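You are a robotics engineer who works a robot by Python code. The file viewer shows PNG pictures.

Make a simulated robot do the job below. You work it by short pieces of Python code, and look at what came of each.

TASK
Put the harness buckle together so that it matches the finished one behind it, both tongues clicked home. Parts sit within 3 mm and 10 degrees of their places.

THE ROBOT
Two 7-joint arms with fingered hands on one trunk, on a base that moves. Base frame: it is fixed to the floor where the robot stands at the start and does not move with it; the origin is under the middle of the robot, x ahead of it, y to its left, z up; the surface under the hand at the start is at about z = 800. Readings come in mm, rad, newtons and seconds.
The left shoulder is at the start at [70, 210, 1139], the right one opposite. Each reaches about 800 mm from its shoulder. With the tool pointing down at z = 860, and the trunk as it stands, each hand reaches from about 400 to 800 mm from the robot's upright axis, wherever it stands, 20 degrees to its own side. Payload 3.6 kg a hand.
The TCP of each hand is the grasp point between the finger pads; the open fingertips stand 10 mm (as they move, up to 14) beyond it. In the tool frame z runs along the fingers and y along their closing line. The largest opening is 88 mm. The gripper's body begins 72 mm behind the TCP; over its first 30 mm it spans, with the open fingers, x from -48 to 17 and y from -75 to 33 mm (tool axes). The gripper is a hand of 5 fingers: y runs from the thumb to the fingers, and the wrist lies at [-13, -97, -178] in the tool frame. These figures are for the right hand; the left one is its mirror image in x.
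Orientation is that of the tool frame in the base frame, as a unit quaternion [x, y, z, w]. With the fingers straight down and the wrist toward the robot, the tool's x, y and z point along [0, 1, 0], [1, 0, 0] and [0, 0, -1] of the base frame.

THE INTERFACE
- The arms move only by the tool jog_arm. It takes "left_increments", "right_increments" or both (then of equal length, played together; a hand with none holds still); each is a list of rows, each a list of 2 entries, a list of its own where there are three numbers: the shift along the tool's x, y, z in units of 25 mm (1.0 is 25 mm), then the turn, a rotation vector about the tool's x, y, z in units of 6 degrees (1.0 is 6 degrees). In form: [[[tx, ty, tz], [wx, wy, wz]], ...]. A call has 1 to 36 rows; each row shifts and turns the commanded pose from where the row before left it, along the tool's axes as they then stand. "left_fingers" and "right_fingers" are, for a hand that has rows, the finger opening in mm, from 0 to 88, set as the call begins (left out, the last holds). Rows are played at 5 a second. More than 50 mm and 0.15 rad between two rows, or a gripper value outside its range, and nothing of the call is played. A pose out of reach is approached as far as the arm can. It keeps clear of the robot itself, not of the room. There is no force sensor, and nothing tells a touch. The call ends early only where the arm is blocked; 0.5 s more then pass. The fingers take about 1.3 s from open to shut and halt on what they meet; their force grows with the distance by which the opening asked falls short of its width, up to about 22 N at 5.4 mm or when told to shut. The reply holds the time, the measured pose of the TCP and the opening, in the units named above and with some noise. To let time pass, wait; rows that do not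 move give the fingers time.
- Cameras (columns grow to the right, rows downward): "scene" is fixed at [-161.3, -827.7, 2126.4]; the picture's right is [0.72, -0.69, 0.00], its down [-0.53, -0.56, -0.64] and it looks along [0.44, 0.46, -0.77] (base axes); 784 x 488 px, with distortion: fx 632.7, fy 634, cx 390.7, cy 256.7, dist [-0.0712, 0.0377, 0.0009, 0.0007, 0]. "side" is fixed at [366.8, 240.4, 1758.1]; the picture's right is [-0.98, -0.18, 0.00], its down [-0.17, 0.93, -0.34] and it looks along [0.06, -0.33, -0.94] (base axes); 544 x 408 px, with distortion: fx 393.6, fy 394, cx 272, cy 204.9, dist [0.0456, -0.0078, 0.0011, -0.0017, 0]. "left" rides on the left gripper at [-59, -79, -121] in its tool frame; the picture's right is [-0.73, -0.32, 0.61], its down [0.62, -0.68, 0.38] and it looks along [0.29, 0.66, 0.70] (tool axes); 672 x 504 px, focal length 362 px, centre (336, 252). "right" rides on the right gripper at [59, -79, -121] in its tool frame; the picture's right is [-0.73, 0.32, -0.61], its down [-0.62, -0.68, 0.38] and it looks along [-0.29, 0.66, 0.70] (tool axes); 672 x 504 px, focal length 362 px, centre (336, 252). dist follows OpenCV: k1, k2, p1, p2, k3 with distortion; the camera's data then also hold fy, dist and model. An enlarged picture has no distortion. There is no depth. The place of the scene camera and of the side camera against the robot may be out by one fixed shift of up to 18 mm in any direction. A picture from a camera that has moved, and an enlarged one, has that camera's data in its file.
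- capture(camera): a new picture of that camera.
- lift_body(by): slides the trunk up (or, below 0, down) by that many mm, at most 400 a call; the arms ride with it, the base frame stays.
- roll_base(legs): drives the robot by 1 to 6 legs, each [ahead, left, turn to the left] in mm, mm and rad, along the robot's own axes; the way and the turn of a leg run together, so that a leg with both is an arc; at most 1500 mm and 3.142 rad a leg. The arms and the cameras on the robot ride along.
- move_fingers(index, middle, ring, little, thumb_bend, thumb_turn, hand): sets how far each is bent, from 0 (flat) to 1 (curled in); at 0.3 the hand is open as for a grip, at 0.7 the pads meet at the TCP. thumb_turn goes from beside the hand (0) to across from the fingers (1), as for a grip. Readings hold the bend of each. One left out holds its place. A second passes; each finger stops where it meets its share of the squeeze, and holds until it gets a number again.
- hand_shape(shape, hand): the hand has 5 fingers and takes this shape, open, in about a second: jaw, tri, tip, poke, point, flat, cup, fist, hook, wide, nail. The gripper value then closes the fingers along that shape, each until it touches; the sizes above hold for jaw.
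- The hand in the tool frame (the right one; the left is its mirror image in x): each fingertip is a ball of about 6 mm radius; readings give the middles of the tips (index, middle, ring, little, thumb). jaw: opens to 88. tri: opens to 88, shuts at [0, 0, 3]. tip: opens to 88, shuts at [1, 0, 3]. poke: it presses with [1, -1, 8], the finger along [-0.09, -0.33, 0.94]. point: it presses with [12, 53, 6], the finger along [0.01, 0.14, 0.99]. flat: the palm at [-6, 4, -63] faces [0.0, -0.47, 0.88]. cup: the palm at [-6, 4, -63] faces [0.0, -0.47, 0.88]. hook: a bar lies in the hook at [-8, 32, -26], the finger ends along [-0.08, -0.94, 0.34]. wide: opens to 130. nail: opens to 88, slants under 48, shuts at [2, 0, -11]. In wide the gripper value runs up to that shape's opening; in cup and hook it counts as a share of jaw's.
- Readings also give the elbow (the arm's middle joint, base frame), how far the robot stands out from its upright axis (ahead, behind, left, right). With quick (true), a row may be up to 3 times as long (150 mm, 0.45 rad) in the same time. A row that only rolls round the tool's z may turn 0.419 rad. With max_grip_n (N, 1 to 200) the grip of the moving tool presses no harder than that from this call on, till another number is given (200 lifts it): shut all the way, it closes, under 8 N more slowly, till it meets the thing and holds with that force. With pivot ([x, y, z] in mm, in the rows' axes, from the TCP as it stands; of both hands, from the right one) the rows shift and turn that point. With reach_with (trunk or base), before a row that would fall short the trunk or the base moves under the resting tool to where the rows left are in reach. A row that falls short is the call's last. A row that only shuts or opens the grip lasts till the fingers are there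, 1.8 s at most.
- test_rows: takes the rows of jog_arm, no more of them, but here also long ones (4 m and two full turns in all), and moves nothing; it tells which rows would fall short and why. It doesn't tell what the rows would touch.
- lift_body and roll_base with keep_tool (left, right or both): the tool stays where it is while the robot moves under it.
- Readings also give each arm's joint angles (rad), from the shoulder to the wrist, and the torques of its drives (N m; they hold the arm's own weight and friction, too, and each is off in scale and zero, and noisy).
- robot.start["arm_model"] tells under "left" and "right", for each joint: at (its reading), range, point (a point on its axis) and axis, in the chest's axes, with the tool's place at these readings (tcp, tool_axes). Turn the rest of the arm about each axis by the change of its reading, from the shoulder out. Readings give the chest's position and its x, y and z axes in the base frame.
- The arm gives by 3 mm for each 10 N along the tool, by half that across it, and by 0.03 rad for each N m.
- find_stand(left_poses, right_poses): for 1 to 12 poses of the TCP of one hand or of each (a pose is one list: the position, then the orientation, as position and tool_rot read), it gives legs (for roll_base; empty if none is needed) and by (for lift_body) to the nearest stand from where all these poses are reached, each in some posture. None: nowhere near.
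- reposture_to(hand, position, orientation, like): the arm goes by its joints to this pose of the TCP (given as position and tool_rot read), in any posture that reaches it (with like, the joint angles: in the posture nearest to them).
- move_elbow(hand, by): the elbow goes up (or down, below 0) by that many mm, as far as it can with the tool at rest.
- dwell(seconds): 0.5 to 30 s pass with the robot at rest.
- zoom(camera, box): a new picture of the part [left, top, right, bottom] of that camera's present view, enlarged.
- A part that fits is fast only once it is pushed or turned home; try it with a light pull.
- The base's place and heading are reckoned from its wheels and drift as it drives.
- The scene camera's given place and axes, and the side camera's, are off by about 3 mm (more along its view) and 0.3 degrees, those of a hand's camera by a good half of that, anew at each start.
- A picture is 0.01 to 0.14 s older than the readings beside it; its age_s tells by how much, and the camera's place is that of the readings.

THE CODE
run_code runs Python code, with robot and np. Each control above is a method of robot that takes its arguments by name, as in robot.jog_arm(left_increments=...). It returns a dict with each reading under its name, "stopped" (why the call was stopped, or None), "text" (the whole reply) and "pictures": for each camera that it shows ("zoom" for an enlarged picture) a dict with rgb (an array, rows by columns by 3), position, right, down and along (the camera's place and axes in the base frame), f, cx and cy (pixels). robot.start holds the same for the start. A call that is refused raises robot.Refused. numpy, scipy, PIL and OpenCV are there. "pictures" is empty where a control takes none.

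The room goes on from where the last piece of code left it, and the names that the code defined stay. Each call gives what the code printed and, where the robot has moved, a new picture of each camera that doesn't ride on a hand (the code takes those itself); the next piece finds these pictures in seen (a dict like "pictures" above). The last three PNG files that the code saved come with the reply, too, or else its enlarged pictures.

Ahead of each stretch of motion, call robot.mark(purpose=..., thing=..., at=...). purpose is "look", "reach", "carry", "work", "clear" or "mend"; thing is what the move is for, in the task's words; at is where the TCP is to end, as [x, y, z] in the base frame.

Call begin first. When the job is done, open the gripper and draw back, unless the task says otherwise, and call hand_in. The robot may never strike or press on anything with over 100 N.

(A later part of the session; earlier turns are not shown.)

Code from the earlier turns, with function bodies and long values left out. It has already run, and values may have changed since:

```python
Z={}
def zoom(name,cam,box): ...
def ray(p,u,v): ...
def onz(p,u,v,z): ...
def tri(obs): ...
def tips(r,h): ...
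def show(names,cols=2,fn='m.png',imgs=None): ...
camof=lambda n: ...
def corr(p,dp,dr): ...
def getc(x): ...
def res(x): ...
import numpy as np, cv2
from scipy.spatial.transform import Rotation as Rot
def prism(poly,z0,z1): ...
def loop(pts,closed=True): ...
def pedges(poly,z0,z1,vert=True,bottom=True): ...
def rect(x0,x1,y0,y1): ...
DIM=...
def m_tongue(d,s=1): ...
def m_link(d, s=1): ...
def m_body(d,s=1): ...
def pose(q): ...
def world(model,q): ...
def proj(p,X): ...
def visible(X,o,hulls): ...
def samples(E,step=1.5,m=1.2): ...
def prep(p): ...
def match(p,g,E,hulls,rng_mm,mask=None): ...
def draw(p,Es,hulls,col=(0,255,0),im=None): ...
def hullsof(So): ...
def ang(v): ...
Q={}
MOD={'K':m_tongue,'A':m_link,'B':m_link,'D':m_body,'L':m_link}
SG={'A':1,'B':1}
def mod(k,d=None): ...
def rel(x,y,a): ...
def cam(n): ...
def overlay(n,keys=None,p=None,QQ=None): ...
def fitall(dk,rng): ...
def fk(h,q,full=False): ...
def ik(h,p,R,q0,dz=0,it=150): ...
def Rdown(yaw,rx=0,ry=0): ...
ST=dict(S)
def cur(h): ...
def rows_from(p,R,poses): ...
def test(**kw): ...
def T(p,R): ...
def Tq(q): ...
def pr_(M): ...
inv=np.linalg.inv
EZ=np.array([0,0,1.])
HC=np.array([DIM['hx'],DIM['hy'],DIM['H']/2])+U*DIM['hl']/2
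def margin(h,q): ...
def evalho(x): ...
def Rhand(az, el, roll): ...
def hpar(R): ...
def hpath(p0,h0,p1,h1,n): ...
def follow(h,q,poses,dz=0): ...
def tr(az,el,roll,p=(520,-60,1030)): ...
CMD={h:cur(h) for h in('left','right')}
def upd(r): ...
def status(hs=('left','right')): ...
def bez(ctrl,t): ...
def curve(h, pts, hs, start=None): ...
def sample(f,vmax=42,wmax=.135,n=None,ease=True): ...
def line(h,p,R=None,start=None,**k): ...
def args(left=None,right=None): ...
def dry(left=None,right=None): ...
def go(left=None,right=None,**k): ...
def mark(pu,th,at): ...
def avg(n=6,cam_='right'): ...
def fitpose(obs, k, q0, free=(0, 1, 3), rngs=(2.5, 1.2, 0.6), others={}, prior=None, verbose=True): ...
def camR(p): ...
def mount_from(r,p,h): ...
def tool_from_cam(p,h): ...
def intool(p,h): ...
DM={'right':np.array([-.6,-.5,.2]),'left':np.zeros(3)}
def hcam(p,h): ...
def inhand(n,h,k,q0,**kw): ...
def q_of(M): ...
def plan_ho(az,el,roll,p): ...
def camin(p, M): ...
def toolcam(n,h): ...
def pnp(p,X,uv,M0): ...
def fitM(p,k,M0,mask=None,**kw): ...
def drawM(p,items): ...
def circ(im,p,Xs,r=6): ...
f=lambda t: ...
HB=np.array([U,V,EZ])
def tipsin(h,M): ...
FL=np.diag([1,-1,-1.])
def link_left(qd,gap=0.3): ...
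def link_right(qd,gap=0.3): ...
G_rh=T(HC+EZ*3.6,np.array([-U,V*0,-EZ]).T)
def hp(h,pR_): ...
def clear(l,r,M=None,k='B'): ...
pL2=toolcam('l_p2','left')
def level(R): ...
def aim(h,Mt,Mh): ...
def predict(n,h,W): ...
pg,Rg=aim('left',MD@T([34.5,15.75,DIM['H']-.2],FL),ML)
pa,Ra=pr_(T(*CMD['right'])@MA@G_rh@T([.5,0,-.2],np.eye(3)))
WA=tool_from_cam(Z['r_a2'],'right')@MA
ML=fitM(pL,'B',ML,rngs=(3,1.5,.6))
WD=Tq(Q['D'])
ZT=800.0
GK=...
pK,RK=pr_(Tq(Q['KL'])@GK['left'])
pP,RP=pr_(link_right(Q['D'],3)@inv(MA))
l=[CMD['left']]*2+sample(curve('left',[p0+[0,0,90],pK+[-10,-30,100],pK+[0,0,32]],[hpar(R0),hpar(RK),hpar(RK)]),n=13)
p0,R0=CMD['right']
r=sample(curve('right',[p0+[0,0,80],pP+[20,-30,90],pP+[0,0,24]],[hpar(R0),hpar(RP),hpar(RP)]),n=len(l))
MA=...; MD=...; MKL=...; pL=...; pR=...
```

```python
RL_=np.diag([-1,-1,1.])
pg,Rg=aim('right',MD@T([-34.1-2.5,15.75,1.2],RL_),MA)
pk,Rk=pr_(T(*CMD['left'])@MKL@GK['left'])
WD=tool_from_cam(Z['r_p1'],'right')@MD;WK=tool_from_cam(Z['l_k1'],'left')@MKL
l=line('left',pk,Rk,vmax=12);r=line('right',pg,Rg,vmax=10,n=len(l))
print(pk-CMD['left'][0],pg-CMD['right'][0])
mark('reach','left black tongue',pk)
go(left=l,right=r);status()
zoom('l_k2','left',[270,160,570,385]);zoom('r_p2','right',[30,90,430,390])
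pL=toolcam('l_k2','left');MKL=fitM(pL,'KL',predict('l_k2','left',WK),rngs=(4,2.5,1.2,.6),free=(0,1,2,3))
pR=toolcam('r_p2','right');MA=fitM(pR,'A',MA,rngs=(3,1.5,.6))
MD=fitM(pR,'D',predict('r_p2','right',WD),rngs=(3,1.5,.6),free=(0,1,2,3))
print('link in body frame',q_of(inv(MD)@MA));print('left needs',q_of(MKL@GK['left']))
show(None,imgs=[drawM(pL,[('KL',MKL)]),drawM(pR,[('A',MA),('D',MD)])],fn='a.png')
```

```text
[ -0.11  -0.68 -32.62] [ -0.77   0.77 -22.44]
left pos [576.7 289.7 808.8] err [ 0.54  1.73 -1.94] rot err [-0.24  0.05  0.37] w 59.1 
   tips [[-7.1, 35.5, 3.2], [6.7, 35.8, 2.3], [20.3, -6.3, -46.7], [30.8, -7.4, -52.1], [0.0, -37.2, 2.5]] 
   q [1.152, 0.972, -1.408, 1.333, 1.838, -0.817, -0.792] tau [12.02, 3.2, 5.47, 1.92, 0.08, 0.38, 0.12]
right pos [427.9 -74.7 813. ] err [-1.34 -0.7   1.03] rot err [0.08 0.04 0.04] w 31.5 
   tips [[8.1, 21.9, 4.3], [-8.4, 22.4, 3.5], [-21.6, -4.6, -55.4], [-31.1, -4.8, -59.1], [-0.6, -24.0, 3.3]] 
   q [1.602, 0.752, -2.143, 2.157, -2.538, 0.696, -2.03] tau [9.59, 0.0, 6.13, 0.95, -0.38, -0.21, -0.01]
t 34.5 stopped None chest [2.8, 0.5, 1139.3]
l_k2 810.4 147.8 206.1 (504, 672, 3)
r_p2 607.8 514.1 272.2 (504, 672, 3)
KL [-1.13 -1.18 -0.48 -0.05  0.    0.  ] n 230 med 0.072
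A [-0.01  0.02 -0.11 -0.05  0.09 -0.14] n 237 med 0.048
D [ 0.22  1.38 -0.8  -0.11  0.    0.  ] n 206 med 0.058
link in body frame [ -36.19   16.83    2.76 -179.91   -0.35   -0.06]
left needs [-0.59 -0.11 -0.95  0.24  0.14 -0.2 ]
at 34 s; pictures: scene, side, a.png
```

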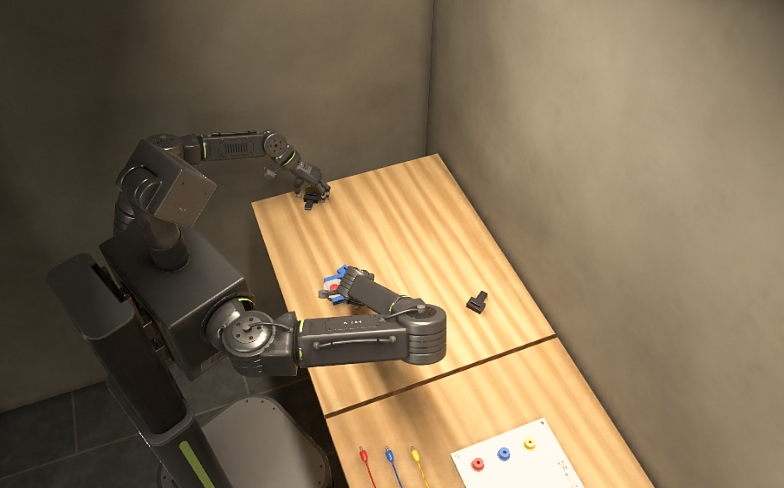

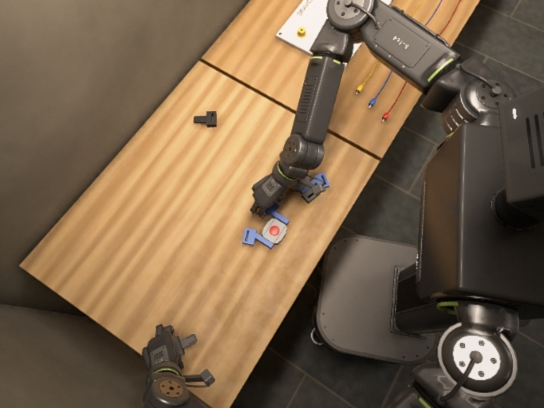

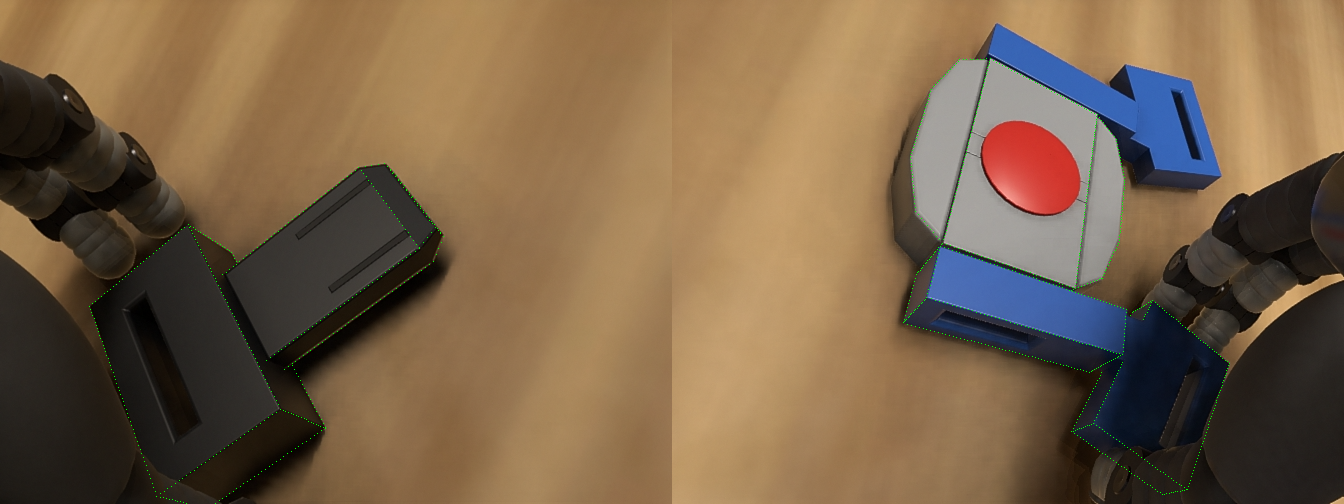

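```python
pg,Rg=aim('right',MD@T([-34.3,15.75,-.1],RL_),MA)
pk,Rk=pr_(T(*CMD['left'])@T([-.3,0,-.6],np.eye(3)))
WD=tool_from_cam(Z['r_p2'],'right')@MD;WK=tool_from_cam(Z['l_k2'],'left')@MKL
mark('carry','blue link against the right end of the buckle body',pg)
go(left=[(pk,Rk)]*4,right=line('right',pg,Rg,n=3),left_fingers=0,max_grip_n=9);status()
zoom('l_k3','left',[270,160,570,385]);zoom('r_p3','right',[30,90,430,390])
pL=toolcam('l_k3','left');MKL=fitM(pL,'KL',predict('l_k3','left',WK),rngs=(4,2.5,1.2,.6))
pR=toolcam('r_p3','right');MA=fitM(pR,'A',MA,rngs=(3,1.5,.6))
MD=fitM(pR,'D',predict('r_p3','right',WD),rngs=(3,1.5,.6),free=(0,1,2,3))
print('link in body frame',q_of(inv(MD)@MA));print('left offs',q_of(MKL@GK['left']));print(tipsin('left',MKL))
show(None,imgs=[drawM(pL,[('KL',MKL)]),drawM(pR,[('A',MA),('D',MD)])],fn='a.png')
```

```text
left pos [574.9 289.4 811.2] err [-1.02  1.61 -0.13] rot err [-0.28 -0.21  0.37] w 39.0 
   tips [[-7.1, 23.6, 3.4], [6.6, 24.6, 3.5], [20.3, -6.3, -46.7], [31.4, -6.6, -53.2], [0.0, -27.3, 2.4]] 
   q [1.154, 0.976, -1.41, 1.342, 1.834, -0.817, -0.785] tau [12.11, 3.25, 5.75, 1.58, 0.29, 0.42, 0.09]
right pos [429.7 -73.3 809.8] err [-1.17 -0.56  0.32] rot err [-0.08  0.11  0.13] w 31.5 
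   tips [[8.1, 21.9, 4.3], [-6.6, 22.4, 2.8], [-21.6, -4.6, -55.4], [-31.1, -4.8, -59.1], [-0.2, -23.6, 3.1]] 
   q [1.592, 0.744, -2.142, 2.147, -2.548, 0.702, -2.026] tau [9.94, 1.08, 4.79, 0.48, -0.17, -0.11, -0.06]
t 35.8 stopped None chest [2.4, 0.5, 1139.3]
l_k3 810.4 147.8 206.1 (504, 672, 3)
r_p3 607.8 514.1 272.2 (504, 672, 3)
KL [ 1.2  -3.39  0.05 -0.37 -0.6   0.13] n 218 med 0.047
A [-0.36 -0.75  1.26 -0.18 -0.95  0.34] n 233 med 0.043
D [ 0.6  -2.38  0.89 -0.07  0.    0.  ] n 205 med 0.072
link in body frame [-34.05  16.44   0.51 179.98  -0.75   0.03]
left offs [ 0.33 -2.16 -0.49  0.56  0.73 -0.22]
[[ -8.14  25.88   7.77]
 [-21.85  26.74   7.73]
 [-14.73 -25.1    8.14]]
at 36 s; pictures: scene, side, a.png
```

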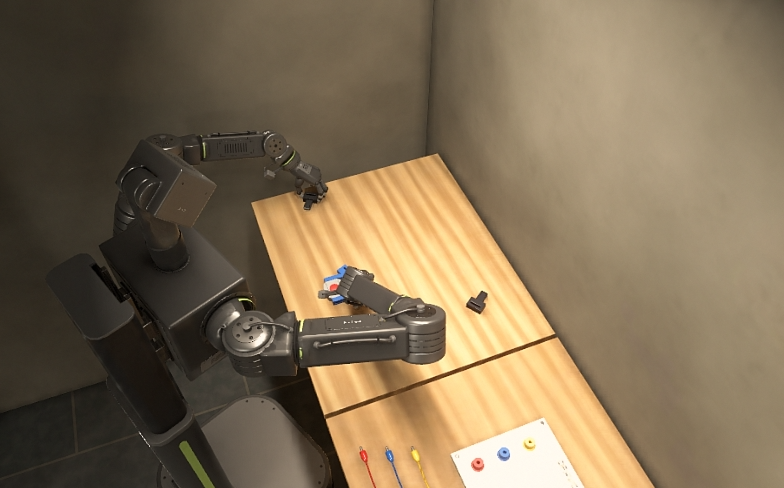

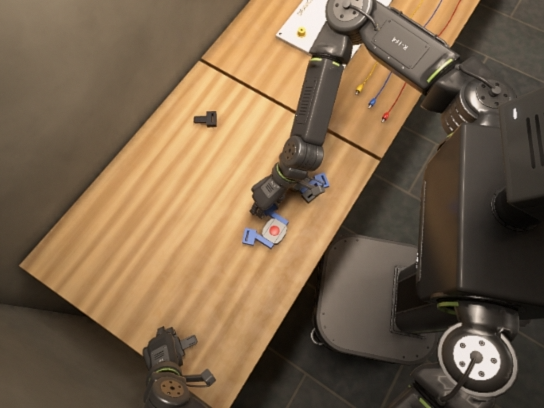

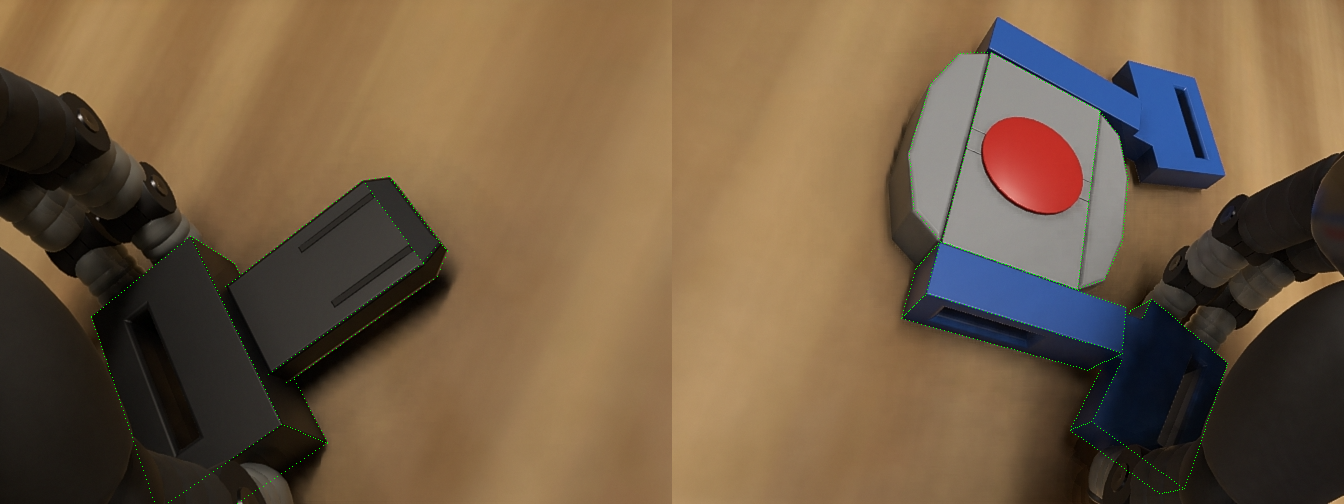

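```python
def tongue_left(x,y=0,z=0):return T([x,y,z],np.diag([-1,-1,1.]))
def tongue_right(x,y=0,z=0):return T([-x,y,z],np.eye(3))
pP,RP=pr_(Tq(Q['D'])@tongue_left(83,.4,3)@inv(MKL));print(pP,hpar(RP))
p0,R0=CMD['left'];ax=pose(Q['D'])[0][:,0]
l=sample(curve('left',[p0+[0,0,60],pP+ax*50+[0,0,40],pP],[hpar(R0),hpar(RP),hpar(RP)]))
print(clear(l,[CMD['right']]));print(np.round([p[2] for p,_ in l]))
if dry(left=l+[(pP-ax*25,RP)]):
    mark('carry','left black tongue to the left link\'s slot',pP)
    go(left=l);status()
    zoom('l_i1','left',[260,40,660,390]);zoom('r_i1','right',[150,40,430,250])
    pL=toolcam('l_i1','left');MKL=fitM(pL,'KL',MKL,rngs=(3,1.5,.6))
    MDl=fitM(pL,'D',predict('l_i1','left',Tq(Q['D'])),rngs=(3,1.5,.6),free=(0,1,2,3))
    MBl=fitM(pL,'B',MDl@T([34.8,16.5,DIM['H']],FL),rngs=(2,1.2,.6),free=(0,1,2,3))
    print('tongue in body',q_of(inv(MDl)@MKL));print('link in body',q_of(inv(MDl)@MBl@T([0,0,DIM['H']],FL)))
    show(None,imgs=[drawM(pL,[('KL',MKL),('D',MDl),('B',MBl)]),Z['r_i1']['rgb']],fn='a.png')
```

```text
[443.99  74.94 813.89] [-21.72 -52.03   0.34]
[323. 291. 255. 218. 181. 144. 116. 102.]
[831. 846. 850. 849. 843. 834. 823. 814.]
dry: 9 every row is in reach
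left pos [442.4  75.6 813.1] err [-1.59  0.66 -0.79] rot err [-0.07 -0.04 -0.02] w 37.0 
   tips [[-7.1, 23.6, 3.4], [6.6, 24.6, 3.5], [20.9, -4.7, -55.4], [31.3, -4.6, -59.0], [-0.1, -25.9, 2.3]] 
   q [1.084, 0.78, -1.557, 2.173, 0.497, -1.187, 1.164] tau [10.14, 1.89, 4.76, 2.88, -0.5, 0.25, -0.03]
right pos [429.7 -73.6 810.1] err [-1.17 -0.86  0.62] rot err [0.07 0.17 0.02] w 31.5 
   tips [[8.1, 21.9, 4.3], [-6.6, 22.4, 2.8], [-21.6, -4.6, -55.4], [-31.1, -4.8, -59.1], [-0.2, -23.6, 3.1]] 
   q [1.597, 0.744, -2.142, 2.149, -2.543, 0.702, -2.028] tau [9.48, 0.53, 4.69, 0.23, -0.19, -0.15, -0.11]
t 38.4 stopped None chest [2.9, 0.9, 1138.5]
l_i1 520.9 188.2 305.3 (504, 672, 3)
r_i1 868.2 446.4 508.8 (504, 672, 3)
KL [-0.15  1.17 -0.2   0.48  0.43  0.64] n 219 med 0.058
D [-0.35 -0.8  -0.25  0.03  0.    0.  ] n 206 med 0.08
B [-0.18  0.07  0.29  0.27  0.    0.  ] n 237 med 0.046
tongue in body [  83.97    0.73    2.69 -179.69    0.45    0.6 ]
link in body [34.62 16.43 -0.29 -0.27 -0.    0.  ]
at 38 s; pictures: scene, side, a.png
```

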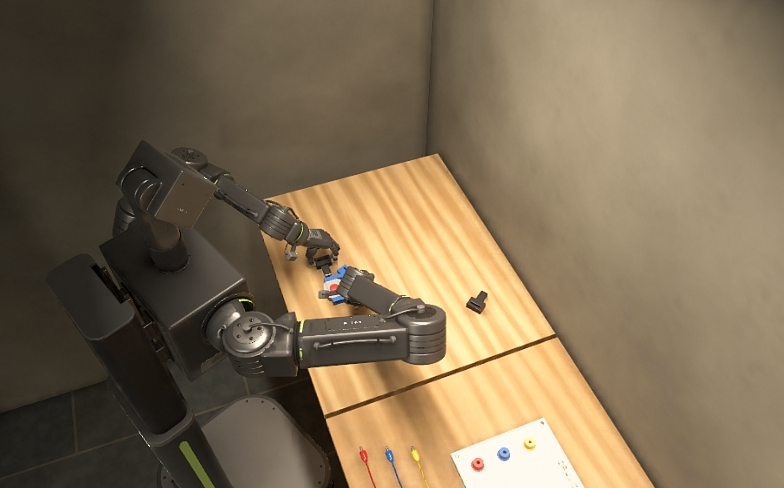

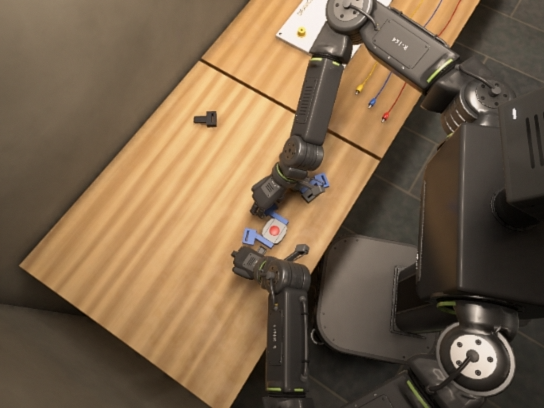

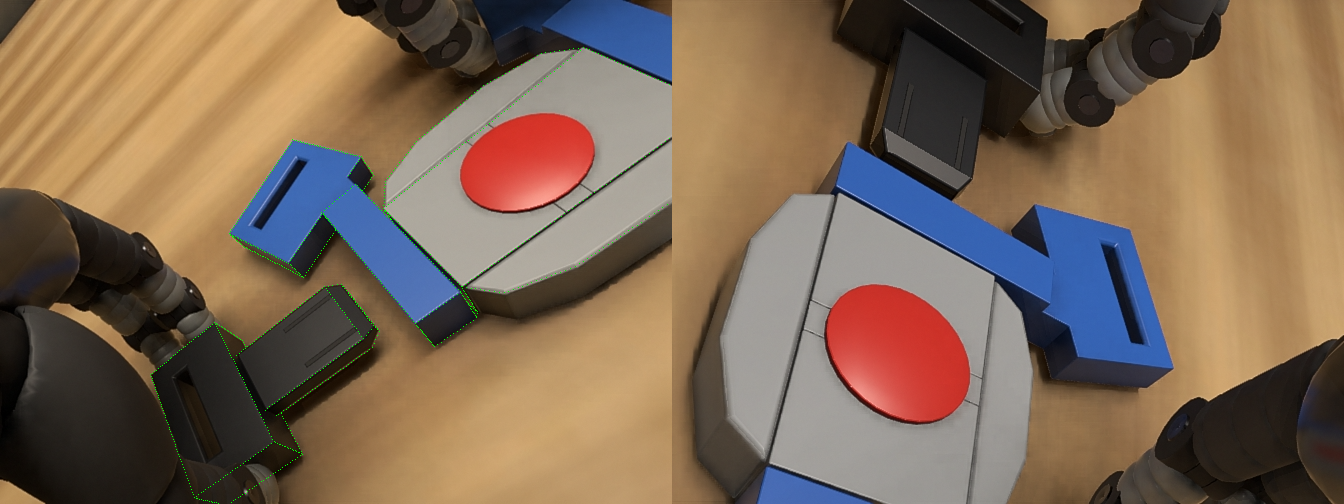

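```python
SG['Lb']=-1   # the turned link, modelled as a mirrored upright one
REL={'Lb':np.array([34.6,16.45,0,179.7,0,0]),'A':np.array([-34.05,16.44,0,180,0,0]),'KL':q_of(inv(MDl)@MKL)}
WD=Tq(Q['D'])
def bodycam(n,h,W=None):
    p=toolcam(n,h);M=fitM(p,'D',predict(n,h,WD if W is None else W),rngs=(3,1.5,.6),free=(0,1,2,3));return camin(p,M),M
def fitrel(cs,k,free=range(6),rngs=(2.5,1.2,.6)):
    oth={a:b for a,b in REL.items() if a!=k};oth['D']=np.zeros(6)
    REL[k]=fitpose([(c,None) for c in cs],k,REL[k],free=free,rngs=rngs,others=oth);return REL[k]
def drawrel(c):return drawM(c,[('D',np.eye(4))]+[(k,Tq(q)) for k,q in REL.items()])
cl,MDl=bodycam('l_i1','left');cr,MDr=bodycam('r_i1','right')
fitrel([cl,cr],'Lb',(0,1,3));fitrel([cl,cr],'KL')
def aimrel(h,MDh,k,Mt):
    # hand pose that brings part k from REL[k] to Mt (body frame)
    return pr_(T(*CMD[h])@MDh@Mt@inv(Tq(REL[k]))@inv(MDh))
pg,Rg=aimrel('left',MDl,'KL',tongue_left(76.5,.4,0))
p0,R0=CMD['left'];print(pg-p0)
l=[(p0+(pg-p0)*[.35,.35,.6],Rg),(p0+(pg-p0)*[.75,.75,1],Rg),(pg,Rg)]
mark('carry','left black tongue to the left link\'s slot',pg)
go(left=l);status(['left'])
REL['KL']=q_of(tongue_left(76.5,.4,0))
zoom('l_i2','left',[260,40,660,390]);zoom('r_i2','right',[150,40,430,250])
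cl,MDl=bodycam('l_i2','left');cr,MDr=bodycam('r_i2','right')
fitrel([cl,cr],'Lb',(0,1,3));fitrel([cl,cr],'KL')
show(None,imgs=[drawrel(cl),drawrel(cr)],fn='a.png')
```

```text
D [-0.35 -0.8  -0.25  0.03  0.    0.  ] n 206 med 0.08
D [-0.02 -0.34 -1.74  0.05  0.    0.  ] n 181 med 0.049
Lb [ 34.68  16.67   0.   179.62   0.     0.  ] n 445 med 0.079
KL [  83.97    0.74    2.8  -179.76    0.57    0.66] n 392 med 0.064
[-2.33 -6.99 -2.99]
left pos [440.7  70.1 811.6] err [-0.96  2.15  0.69] rot err [-0.1  -0.41  0.05] w 37.0 
   tips [[-7.1, 23.6, 3.4], [6.6, 24.6, 3.5], [20.9, -4.7, -55.4], [31.3, -4.6, -59.0], [-0.1, -25.9, 2.3]] 
   q [1.075, 0.764, -1.557, 2.166, 0.494, -1.19, 1.173] tau [10.13, 1.21, 4.85, 2.83, -0.41, 0.18, 0.06]
t 39.4 stopped None chest [2.9, 0.8, 1138.5]
l_i2 520.9 188.2 305.3 (504, 672, 3)
r_i2 868.2 446.4 508.8 (504, 672, 3)
D [-2.71 -0.56  1.06 -0.13  0.    0.  ] n 219 med 0.125
D [-0.01 -0.36 -1.75  0.05  0.    0.  ] n 181 med 0.049
Lb [ 34.62  16.71   0.   179.71   0.     0.  ] n 432 med 0.106
KL [ 77.09   1.45   1.67 182.01   0.08   3.96] n 306 med 0.143
at 39 s; pictures: scene, side, a.png
```

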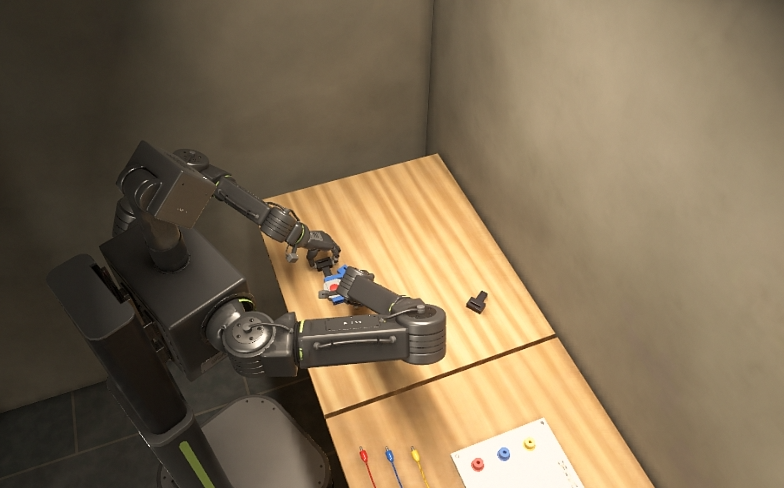

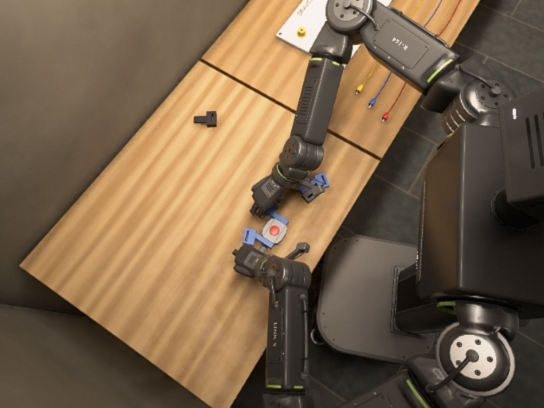

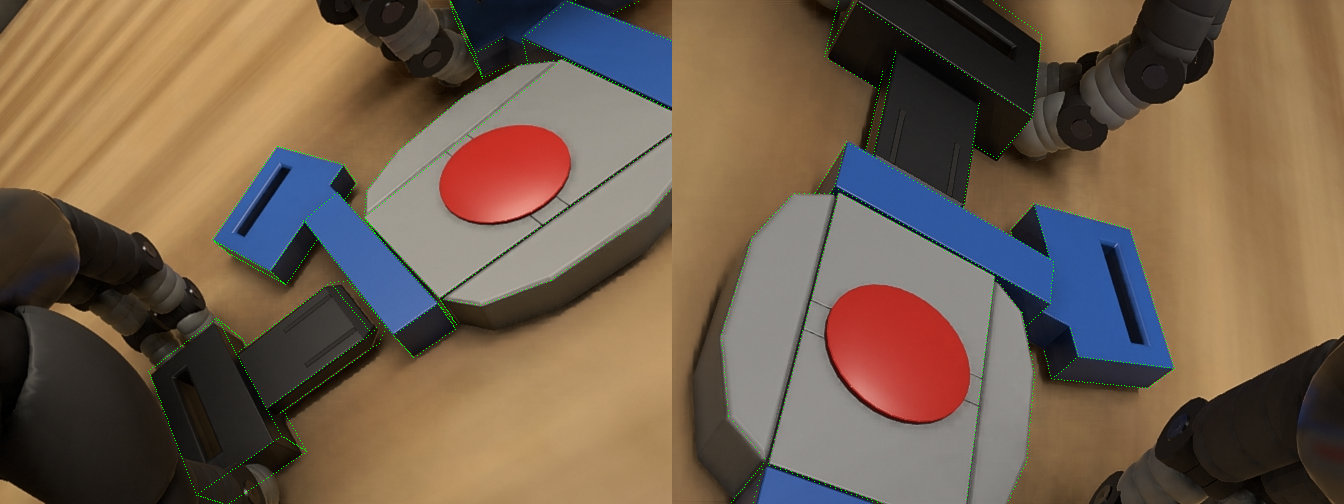

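```python
def group(keys):
    So=[];E=[]
    for k in keys:
        s,e=world(mod(k),REL[k] if k!='D' else np.zeros(6));So+=s;E+=[tuple(x) for x in e]
    return So,E
GROUP=[None];MOD['G']=lambda d,s:GROUP[0]
def score(p,k,M,tol=.25):
    c=camin(p,M);So,E=world(mod(k),np.zeros(6));I,T_,uv,nn,w,sc=match(c,prep(p),E,hullsof(So),.6)
    X=E[I,0]+(E[I,1]-E[I,0])*T_[:,None];r=((proj(c,X)-uv)*nn).sum(1)/sc
    return (w*np.exp(-.5*(r/tol)**2)).sum()
def multi(p,k,M0,free,d=1.5):
    best=None
    for o in[(0,0,0),(d,0,0),(-d,0,0),(0,d,0),(0,-d,0),(0,0,d),(0,0,-d)]:
        M=fitM(p,k,M0@T(o,np.eye(3)),rngs=(3,1.5,.8,.5),free=free,verbose=False);s=score(p,k,M)
        if best is None or s>best[0]:best=(s,M)
    print(k,'score',round(best[0],1),q_of(inv(M0)@best[1]));return best[1]
def bodycam(n,h,keys=('D','Lb','A'),W=None):
    GROUP[0]=group(keys);p=toolcam(n,h);M=multi(p,'G',predict(n,h,WD if W is None else W),(0,1,2,3));return camin(p,M),M
REL['Lb']=np.array([34.65,16.65,0,179.65,0,0])
cl,MDl=bodycam('l_i2','left');cr,MDr=bodycam('r_i2','right')
MKL=fitM(toolcam('l_i2','left'),'KL',MKL,rngs=(1.5,.6))
REL['KL']=q_of(inv(MDl)@MKL);print(REL['KL'])
fitrel([cl,cr],'KL',rngs=(1.2,.6))
show(None,imgs=[drawrel(cl),drawrel(cr)],fn='a.png')
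```

```text
G score 393.4 [-2.74 -1.05  0.52  0.09 -0.    0.  ]
G score 347.4 [ 0.51 -0.43 -2.12 -0.15 -0.    0.  ]
KL [-0.05 -0.05  0.02  0.07 -0.09  0.01] n 220 med 0.074
[  78.61    0.85    0.34 -179.71    0.04    0.01]
KL [  78.66    0.78    0.16 -179.6     0.16    0.33] n 388 med 0.093
at 39 s; pictures: a.png
```

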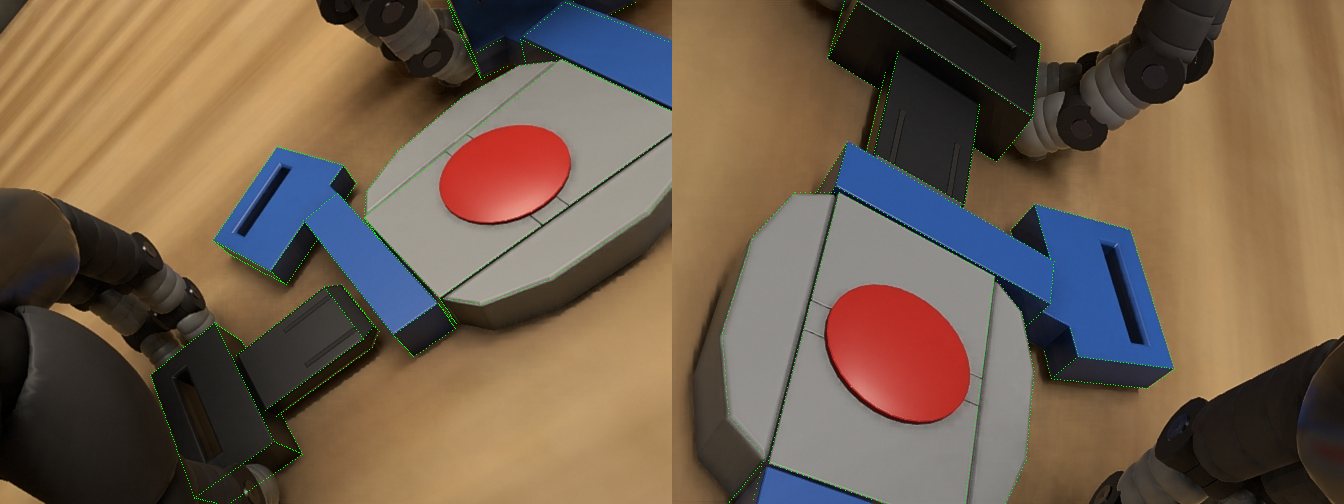

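```python
pg,Rg=aimrel('left',MDl,'KL',tongue_left(58.2,.5,0))
l=line('left',pg,Rg,vmax=3.6);print(len(l),pg-CMD['left'][0])
mark('work','left black tongue through the link into the body',pg)
go(left=l);status()
zoom('l_i3','left',[240,60,640,400]);zoom('r_i3','right',[110,40,450,370])
def measure(nl,nr,held):
    # cameras tied to the body; held: {part: (hand, pose in the tool)}
    out={}
    for n,h in((nl,'left'),(nr,'right')):
        if n:out[h]=bodycam(n,h)
    return out
cl,MDl=bodycam('l_i3','left');cr,MDr=bodycam('r_i3','right')
MKL=fitM(toolcam('l_i3','left'),'KL',MKL,rngs=(2,1,.6))
REL['KL']=q_of(inv(MDl)@MKL);print(REL['KL'])
fitrel([cl,cr],'KL',rngs=(1.2,.6));fitrel([cl,cr],'Lb',(0,1,3),rngs=(1.5,.6));fitrel([cl,cr],'A',rngs=(1.5,.6))
show(None,imgs=[drawrel(cl),drawrel(cr)],fn='a.png')
```

```text
7 [ -7.44 -19.    -0.24]
left pos [434.1  49.9 812. ] err [-0.12  0.95  1.34] rot err [-0.14 -0.05  0.04] w 37.0 
   tips [[-7.1, 23.6, 3.4], [8.1, 24.4, 3.3], [20.9, -4.7, -55.4], [31.3, -4.6, -59.0], [-0.1, -25.9, 2.3]] 
   q [1.065, 0.705, -1.553, 2.164, 0.482, -1.23, 1.196] tau [9.85, 0.73, 5.31, 3.28, -0.37, 0.2, 0.06]
right pos [429.6 -73.6 810.2] err [-1.27 -0.86  0.72] rot err [0.07 0.17 0.13] w 31.5 
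   tips [[8.1, 21.9, 4.3], [-6.6, 22.4, 2.8], [-21.6, -4.6, -55.4], [-31.1, -4.8, -59.1], [-0.2, -23.6, 3.1]] 
   q [1.597, 0.744, -2.142, 2.149, -2.543, 0.702, -2.028] tau [9.13, 0.5, 4.9, 0.21, -0.2, -0.09, -0.08]
t 41.1 stopped None chest [2.9, 0.8, 1138.5]
l_i3 536.3 181.8 284.6 (504, 672, 3)
r_i3 552.5 421.5 323.8 (504, 672, 3)
G score 369.4 [-1.59 -0.19  0.59 -0.07  0.    0.  ]
G score 388.9 [-0.24 -0.43 -1.94 -0.44 -0.    0.  ]
KL [-0.17  0.03 -0.2  -0.19  0.02  0.5 ] n 156 med 0.066
[ 57.08  -0.29  -0.65 179.82  -0.02   0.07]
KL [ 56.64   0.68   0.66 180.28  -0.49   0.13] n 279 med 0.095
Lb [ 34.78  16.51   0.   178.75   0.     0.  ] n 408 med 0.148
A [-33.9   15.85   0.2  179.83  -0.34   0.41] n 394 med 0.082
at 41 s; pictures: scene, side, a.png
```

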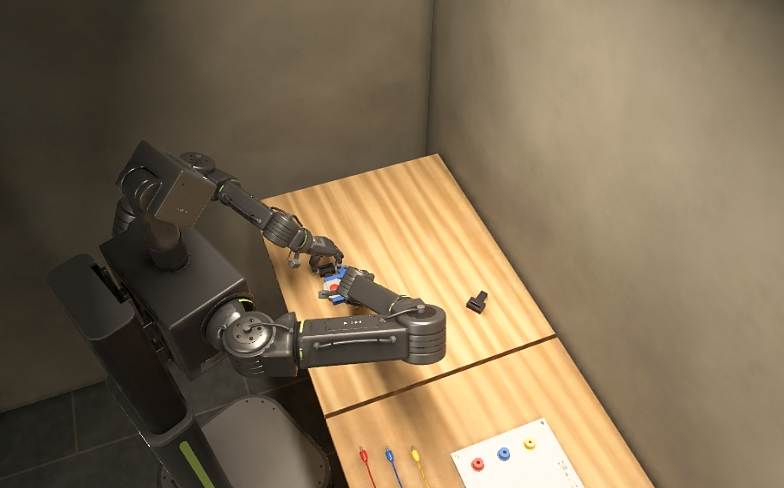

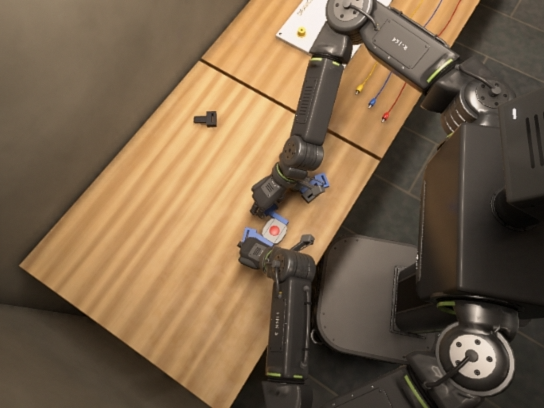

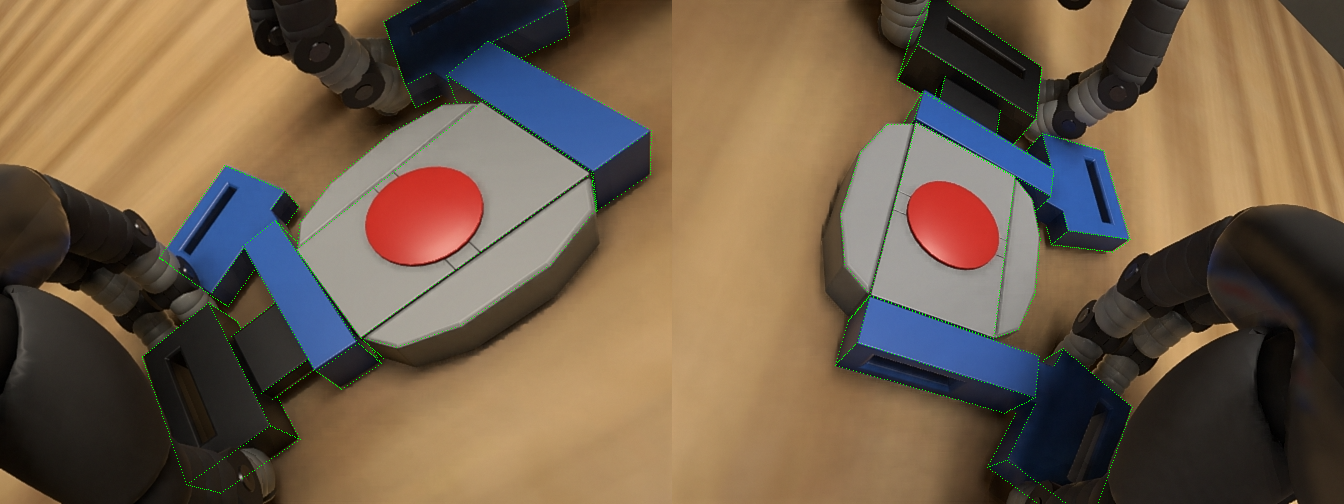

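```python
Rb=pose(Q['D'])[0];ax,ay=Rb[:,0],Rb[:,1];cD=np.array(Q['D'][:3],float)
def Rpush(h,yo=10,tilt=12):
    s=1 if h=='right' else -1
    return Rot.from_rotvec(ay*np.radians(-s*tilt)).as_matrix()@Rdown(Q['D'][3]-90+s*yo)
for h in('left','right'):print(h,Rpush(h)[:,2]@Rb,hpar(Rpush(h)))
pK,RK=pr_(Tq(Q['KR'])@GK['right']);print(pK,hpar(RK))
p0,R0=CMD['left']
p1=p0+ax*1.5+ay*1.5
pw=cD+ax*97+[0,0,42]
l=[(p1,R0),(p1+[0,0,3]+ax*.5,R0)]+sample(curve('left',[p1+[0,0,30]+ax*2,pw],[hpar(R0),hpar(Rpush('left'))],start=(p1+[0,0,3]+ax*.5,R0)),vmax=12)
p0,R0=CMD['right']
r=[CMD['right']]*2+sample(curve('right',[p0+[0,0,90],pK+[-20,10,110],pK+[0,0,32]],[hpar(R0),[-50,-53,0],hpar(RK)]))
print(clear(l,r));print(np.round([p[2] for p,_ in r]))
dry(left=l,right=r+[(pK,RK)])
```

```text
left [-0.21 -0.   -0.98] [-46.79 -49.19 -18.26]
right [ 0.21  0.   -0.98] [  1.68 -49.19  18.26]
[ 630.07 -299.21  811.35] [-77.31 -52.76   0.  ]
[ 76.  77.  82. 106. 134. 162. 189. 210. 223. 231. 239. 249. 262. 275. 289. 305. 322. 337. 341. 340.]
[809. 809. 831. 854. 866. 874. 880. 885. 888. 890. 891. 891. 890. 887. 884. 879. 871. 861. 851. 843.]
dry: 21 every row is in reach
at 41 s; pictures: scene, side
```

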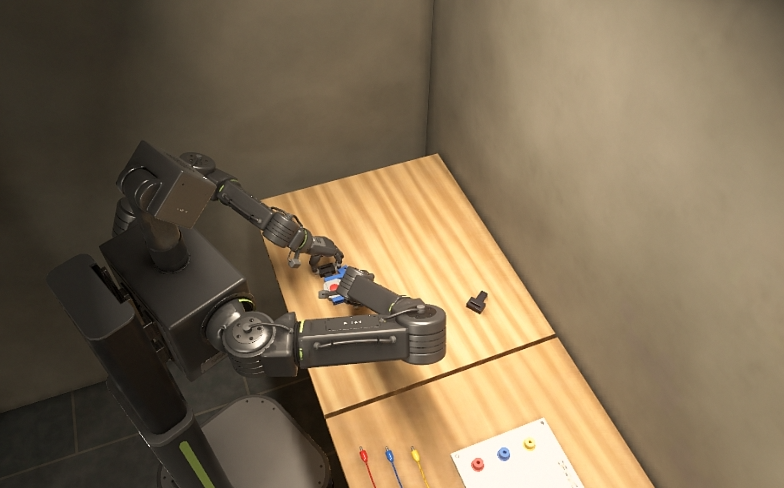

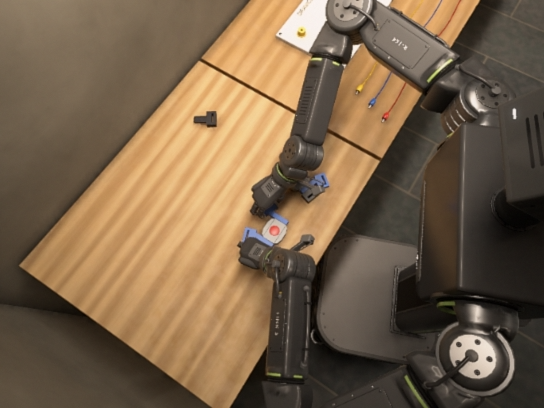

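```python
l=[(p1,CMD['left'][1])]+l
mark('reach','right black tongue',pK)
go(left=l,right=r,left_fingers=47,right_fingers=60);status()
zoom('r_k1','right',[130,170,430,395]);zoom('l_w1','left',[270,80,670,420])
pR=toolcam('r_k1','right');MKR=fitM(pR,'KR',predict('r_k1','right',Tq(Q['KR'])),rngs=(4,2.5,1.2,.6),free=(0,1,2,3))
cl,MDl=bodycam('l_w1','left')
REL['KL']=np.array([57,0,0,180,0,0.]);REL['A'][[2,4,5]]=0
for k in('KL','Lb','A'):fitrel([cl],k,(0,1,3))
show(None,imgs=[drawrel(cl),drawM(pR,[('KR',MKR)])],fn='a.png')
```

```text
left pos [440.2  75.2 843.6] err [-1.78  0.5   1.6 ] rot err [0.02 0.09 0.26] w 46.0 
   tips [[-6.4, 29.2, 3.1], [7.6, 29.2, 2.6], [20.9, -6.0, -45.8], [31.0, -7.0, -51.7], [-1.0, -29.7, 2.7]] 
   q [1.133, 0.92, -1.513, 2.162, 0.812, -0.853, 0.915] tau [10.03, 2.58, 5.38, 2.65, -0.22, 0.55, -0.04]
right pos [ 627.7 -298.9  843.3] err [-2.37  0.31 -0.05] rot err [-0.11 -0.01 -0.06] w 62.7 
   tips [[7.7, 36.1, 4.3], [-7.6, 35.2, 3.7], [-21.6, -6.5, -45.2], [-30.6, -7.5, -51.6], [-0.1, -37.4, 2.3]] 
   q [1.674, 0.463, -2.201, 1.15, -1.831, 1.381, -1.007] tau [13.67, -0.43, 3.81, -2.27, -0.62, 0.33, -0.02]
t 45.6 stopped None chest [3.6, -0.4, 1137.4]
r_k1 810.4 461.4 183.7 (504, 672, 3)
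l_w1 536.3 173.9 255.0 (504, 672, 3)
KR [ 0.32 -0.93 -0.04 -0.42  0.    0.  ] n 250 med 0.065
G score 286.6 [-0.37 -0.21 -0.44 -0.28 -0.    0.  ]
KL [ 58.32   0.67   0.   179.64   0.     0.  ] n 160 med 0.093
Lb [ 36.3   16.83   0.   177.09   0.     0.  ] n 246 med 0.076
A [-35.92  13.2    0.   180.71   0.     0.  ] n 215 med 0.085
at 46 s; pictures: scene, side, a.png
```

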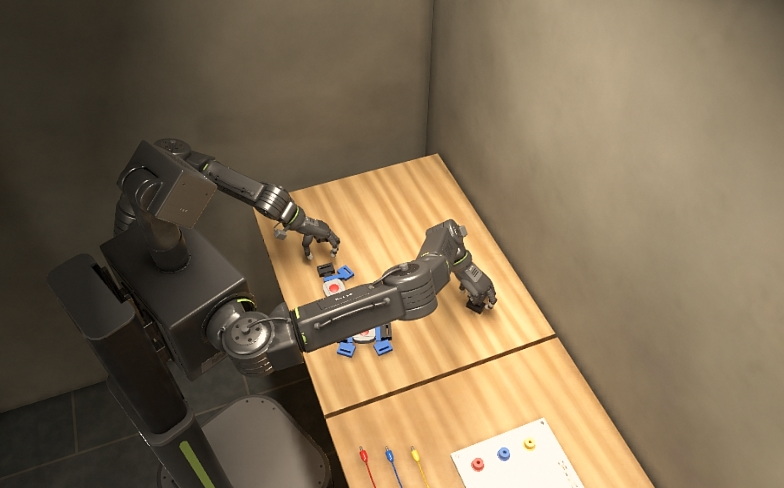

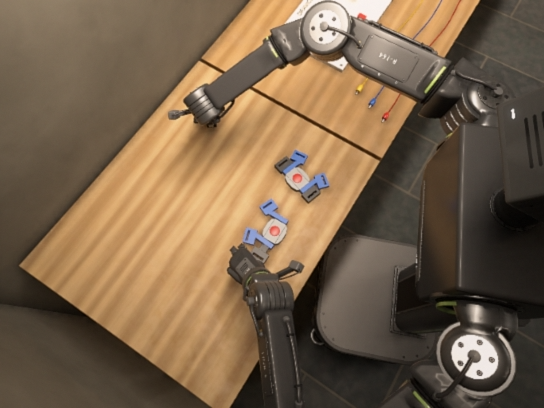

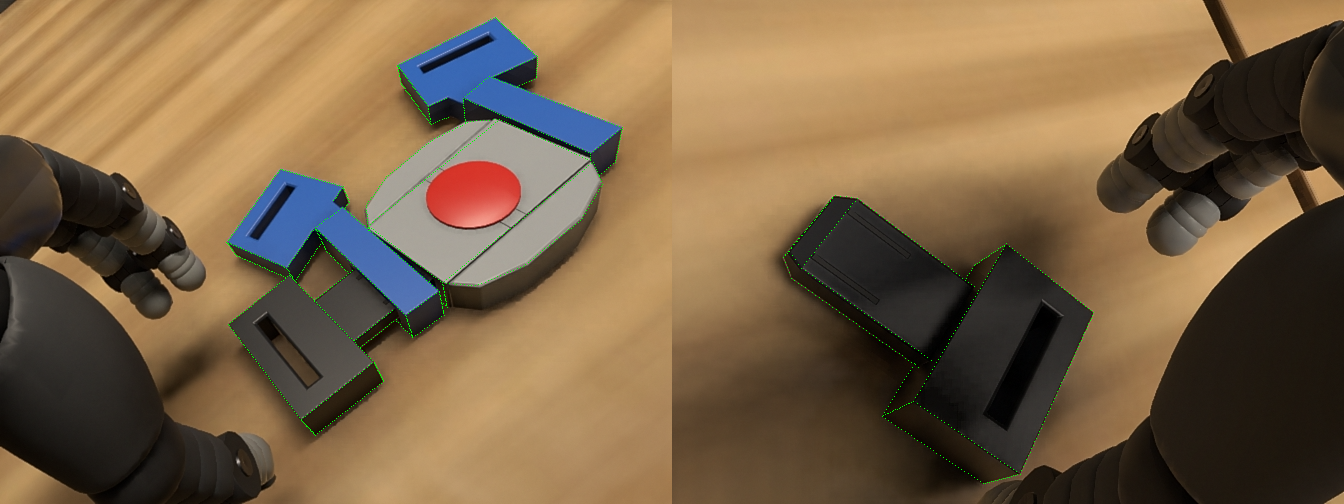

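```python
zoom('s_w1','side',[225,190,315,258])
ps=cam('s_w1');prep(ps)
Ws=fitM(ps,'D',Tq(Q['D']),rngs=(3,1.5,.8),free=(0,1,3));cs=camin(ps,Ws)
for k in('Lb','A'):fitrel([cs],k,(0,1,3),rngs=(3,1.5,.8))
for it in range(2):
    cl,MDl=bodycam('l_w1','left',keys=('D','Lb','A'))
    for k in('KL','Lb','A'):fitrel([cl,cs],k,(0,1,3),rngs=(1.5,.7))
show(None,imgs=[drawrel(cl),cv2.resize(drawrel(cs),None,fx=1.22,fy=1.22)],fn='a.png')
```

```text
s_w1 2373.8 283.9 89.8 (410, 544, 3)
D [-0.79  0.57  0.    1.77  0.    0.  ] n 215 med 0.124
Lb [ 36.99  15.63   0.   174.84   0.     0.  ] n 246 med 0.101
A [-35.57  14.69   0.   178.54   0.     0.  ] n 230 med 0.099
G score 547.3 [-0.46 -0.58 -0.73  1.92 -0.    0.  ]
KL [ 58.47  -0.67   0.   177.81   0.     0.  ] n 188 med 0.251
Lb [ 36.95  15.61   0.   174.88   0.     0.  ] n 491 med 0.086
A [-35.56  14.73   0.   178.56   0.     0.  ] n 445 med 0.088
G score 549.1 [-0.45 -0.57 -0.71  1.92  0.    0.  ]
KL [ 58.51  -1.34   0.   177.52   0.     0.  ] n 241 med 0.149
Lb [ 36.95  15.61   0.   174.88   0.     0.  ] n 491 med 0.087
A [-35.55  14.73   0.   178.55   0.     0.  ] n 445 med 0.089
at 46 s; pictures: a.png
```

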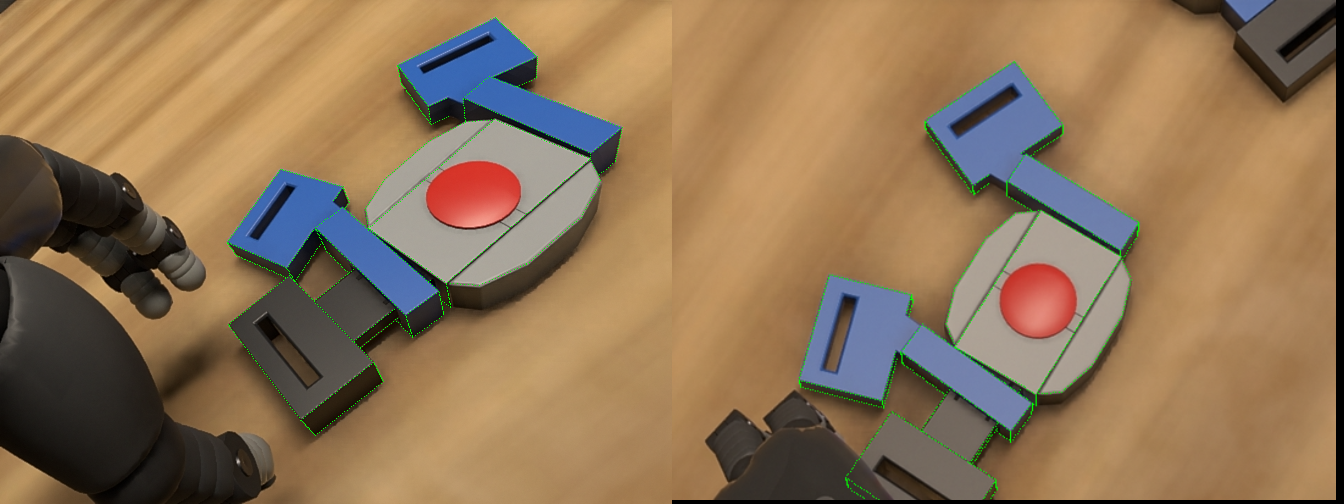

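```python
Q['D']=list(q_of(Ws)[:4]);Q['D'][2]=ZT;WD=Tq(Q['D']);print(Q['D'])
Rb=pose(Q['D'])[0];ax,ay=Rb[:,0],Rb[:,1];cD=np.array(Q['D'][:3],float)
pk,Rk=pr_(T(*CMD['right'])@MKR@GK['right']);WK=tool_from_cam(Z['r_k1'],'right')@MKR
mark('reach','left black tongue (one finger behind it)',cD+ax*97+[0,0,11])
r_=upd(robot.hand_shape(shape='poke',hand='left'));print(r_['left_fingertips'],r_['left_bend'],r_['left_gripper_width'])
tipL=np.array(r_['left_fingertips'][0])
def finger_to(h,MDh,X,R,tip):
    # TCP command that puts the index tip's middle at X (body frame) with the hand turned to R
    W=T(*CMD[h])@MDh;return W[:3,:3]@X+W[:3,3]-R@tip
Rp=CMD['left'][1]
pl=finger_to('left',MDl,np.array([58.5+26.8+6.3+3.5,-2.2,8.3]),Rp,tipL);print(pl-CMD['left'][0])
mark('reach','right black tongue',pk)
r=line('right',pk,Rk,vmax=12)
go(left=line('left',pl,Rp,vmax=12),right=r);status()
zoom('r_k2','right',[130,150,430,375]);zoom('l_w2','left',[270,60,670,400])
pR=toolcam('r_k2','right');MKR=fitM(pR,'KR',predict('r_k2','right',WK),rngs=(4,2.5,1.2,.6),free=(0,1,2,3));print('right needs',q_of(MKR@GK['right']))
cl,MDl=bodycam('l_w2','left')
print('left tips in body',(np.array(ST['left_fingertips'])-MDl[:3,3])@MDl[:3,:3])
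show(None,imgs=[drawrel(cl),drawM(pR,[('KR',MKR)])],fn='a.png')
```

```text
[np.float64(403.94206519837047), np.float64(-15.387519481001044), 800.0, np.float64(69.20985222536517)]
[[-0.6, 6.5, 4.1], [8.0, -1.5, -35.4], [20.8, -6.0, -42.1], [33.5, -6.6, -46.6], [-10.2, 2.0, -31.7]] [0.66, 0.89, 0.92, 0.91, 1.0, 0.93] 0.0
[ -5.79   2.46 -30.98]
left pos [435.7  77.2 811.6] err [-0.49  0.04  0.58] rot err [-0.09  0.01  0.02] w 0.0 
   tips [[-1.6, -0.4, 1.9], [8.6, -3.2, -39.4], [21.0, -5.3, -47.1], [32.0, -8.3, -51.2], [-5.1, -3.8, -34.8]] 
   q [1.058, 0.915, -1.531, 2.128, 0.726, -0.801, 0.923] tau [9.49, 2.19, 5.02, 3.06, -0.25, 0.49, 0.07]
right pos [ 632.2 -299.9  811.4] err [-0.9  0.8  1.1] rot err [-0.11  0.08  0.14] w 62.7 
   tips [[7.7, 36.1, 4.3], [-7.6, 35.2, 3.7], [-21.6, -6.5, -45.2], [-30.6, -7.5, -51.6], [-0.1, -37.4, 2.3]] 
   q [1.592, 0.421, -2.204, 1.056, -1.847, 1.328, -1.012] tau [14.1, 0.45, 3.48, -2.03, -0.59, 0.15, 0.01]
t 48.3 stopped None chest [3.5, -0.3, 1137.4]
r_k2 810.4 461.4 228.5 (504, 672, 3)
l_w2 536.3 173.9 284.6 (504, 672, 3)
KR [-0.04  0.81 -0.55  0.42  0.    0.  ] n 220 med 0.055
right needs [-1.4   0.94 -0.73 -0.09  0.05 -0.03]
G score 494.3 [-0.13 -1.37 -0.82  0.24 -0.    0.  ]
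left tips in body [[ 96.43   4.08  10.51]
 [115.4    4.47  48.69]
 [129.3    3.94  53.58]
 [141.29   4.59  55.22]
 [101.45   7.9   46.99]]
at 48 s; pictures: scene, side, a.png
```

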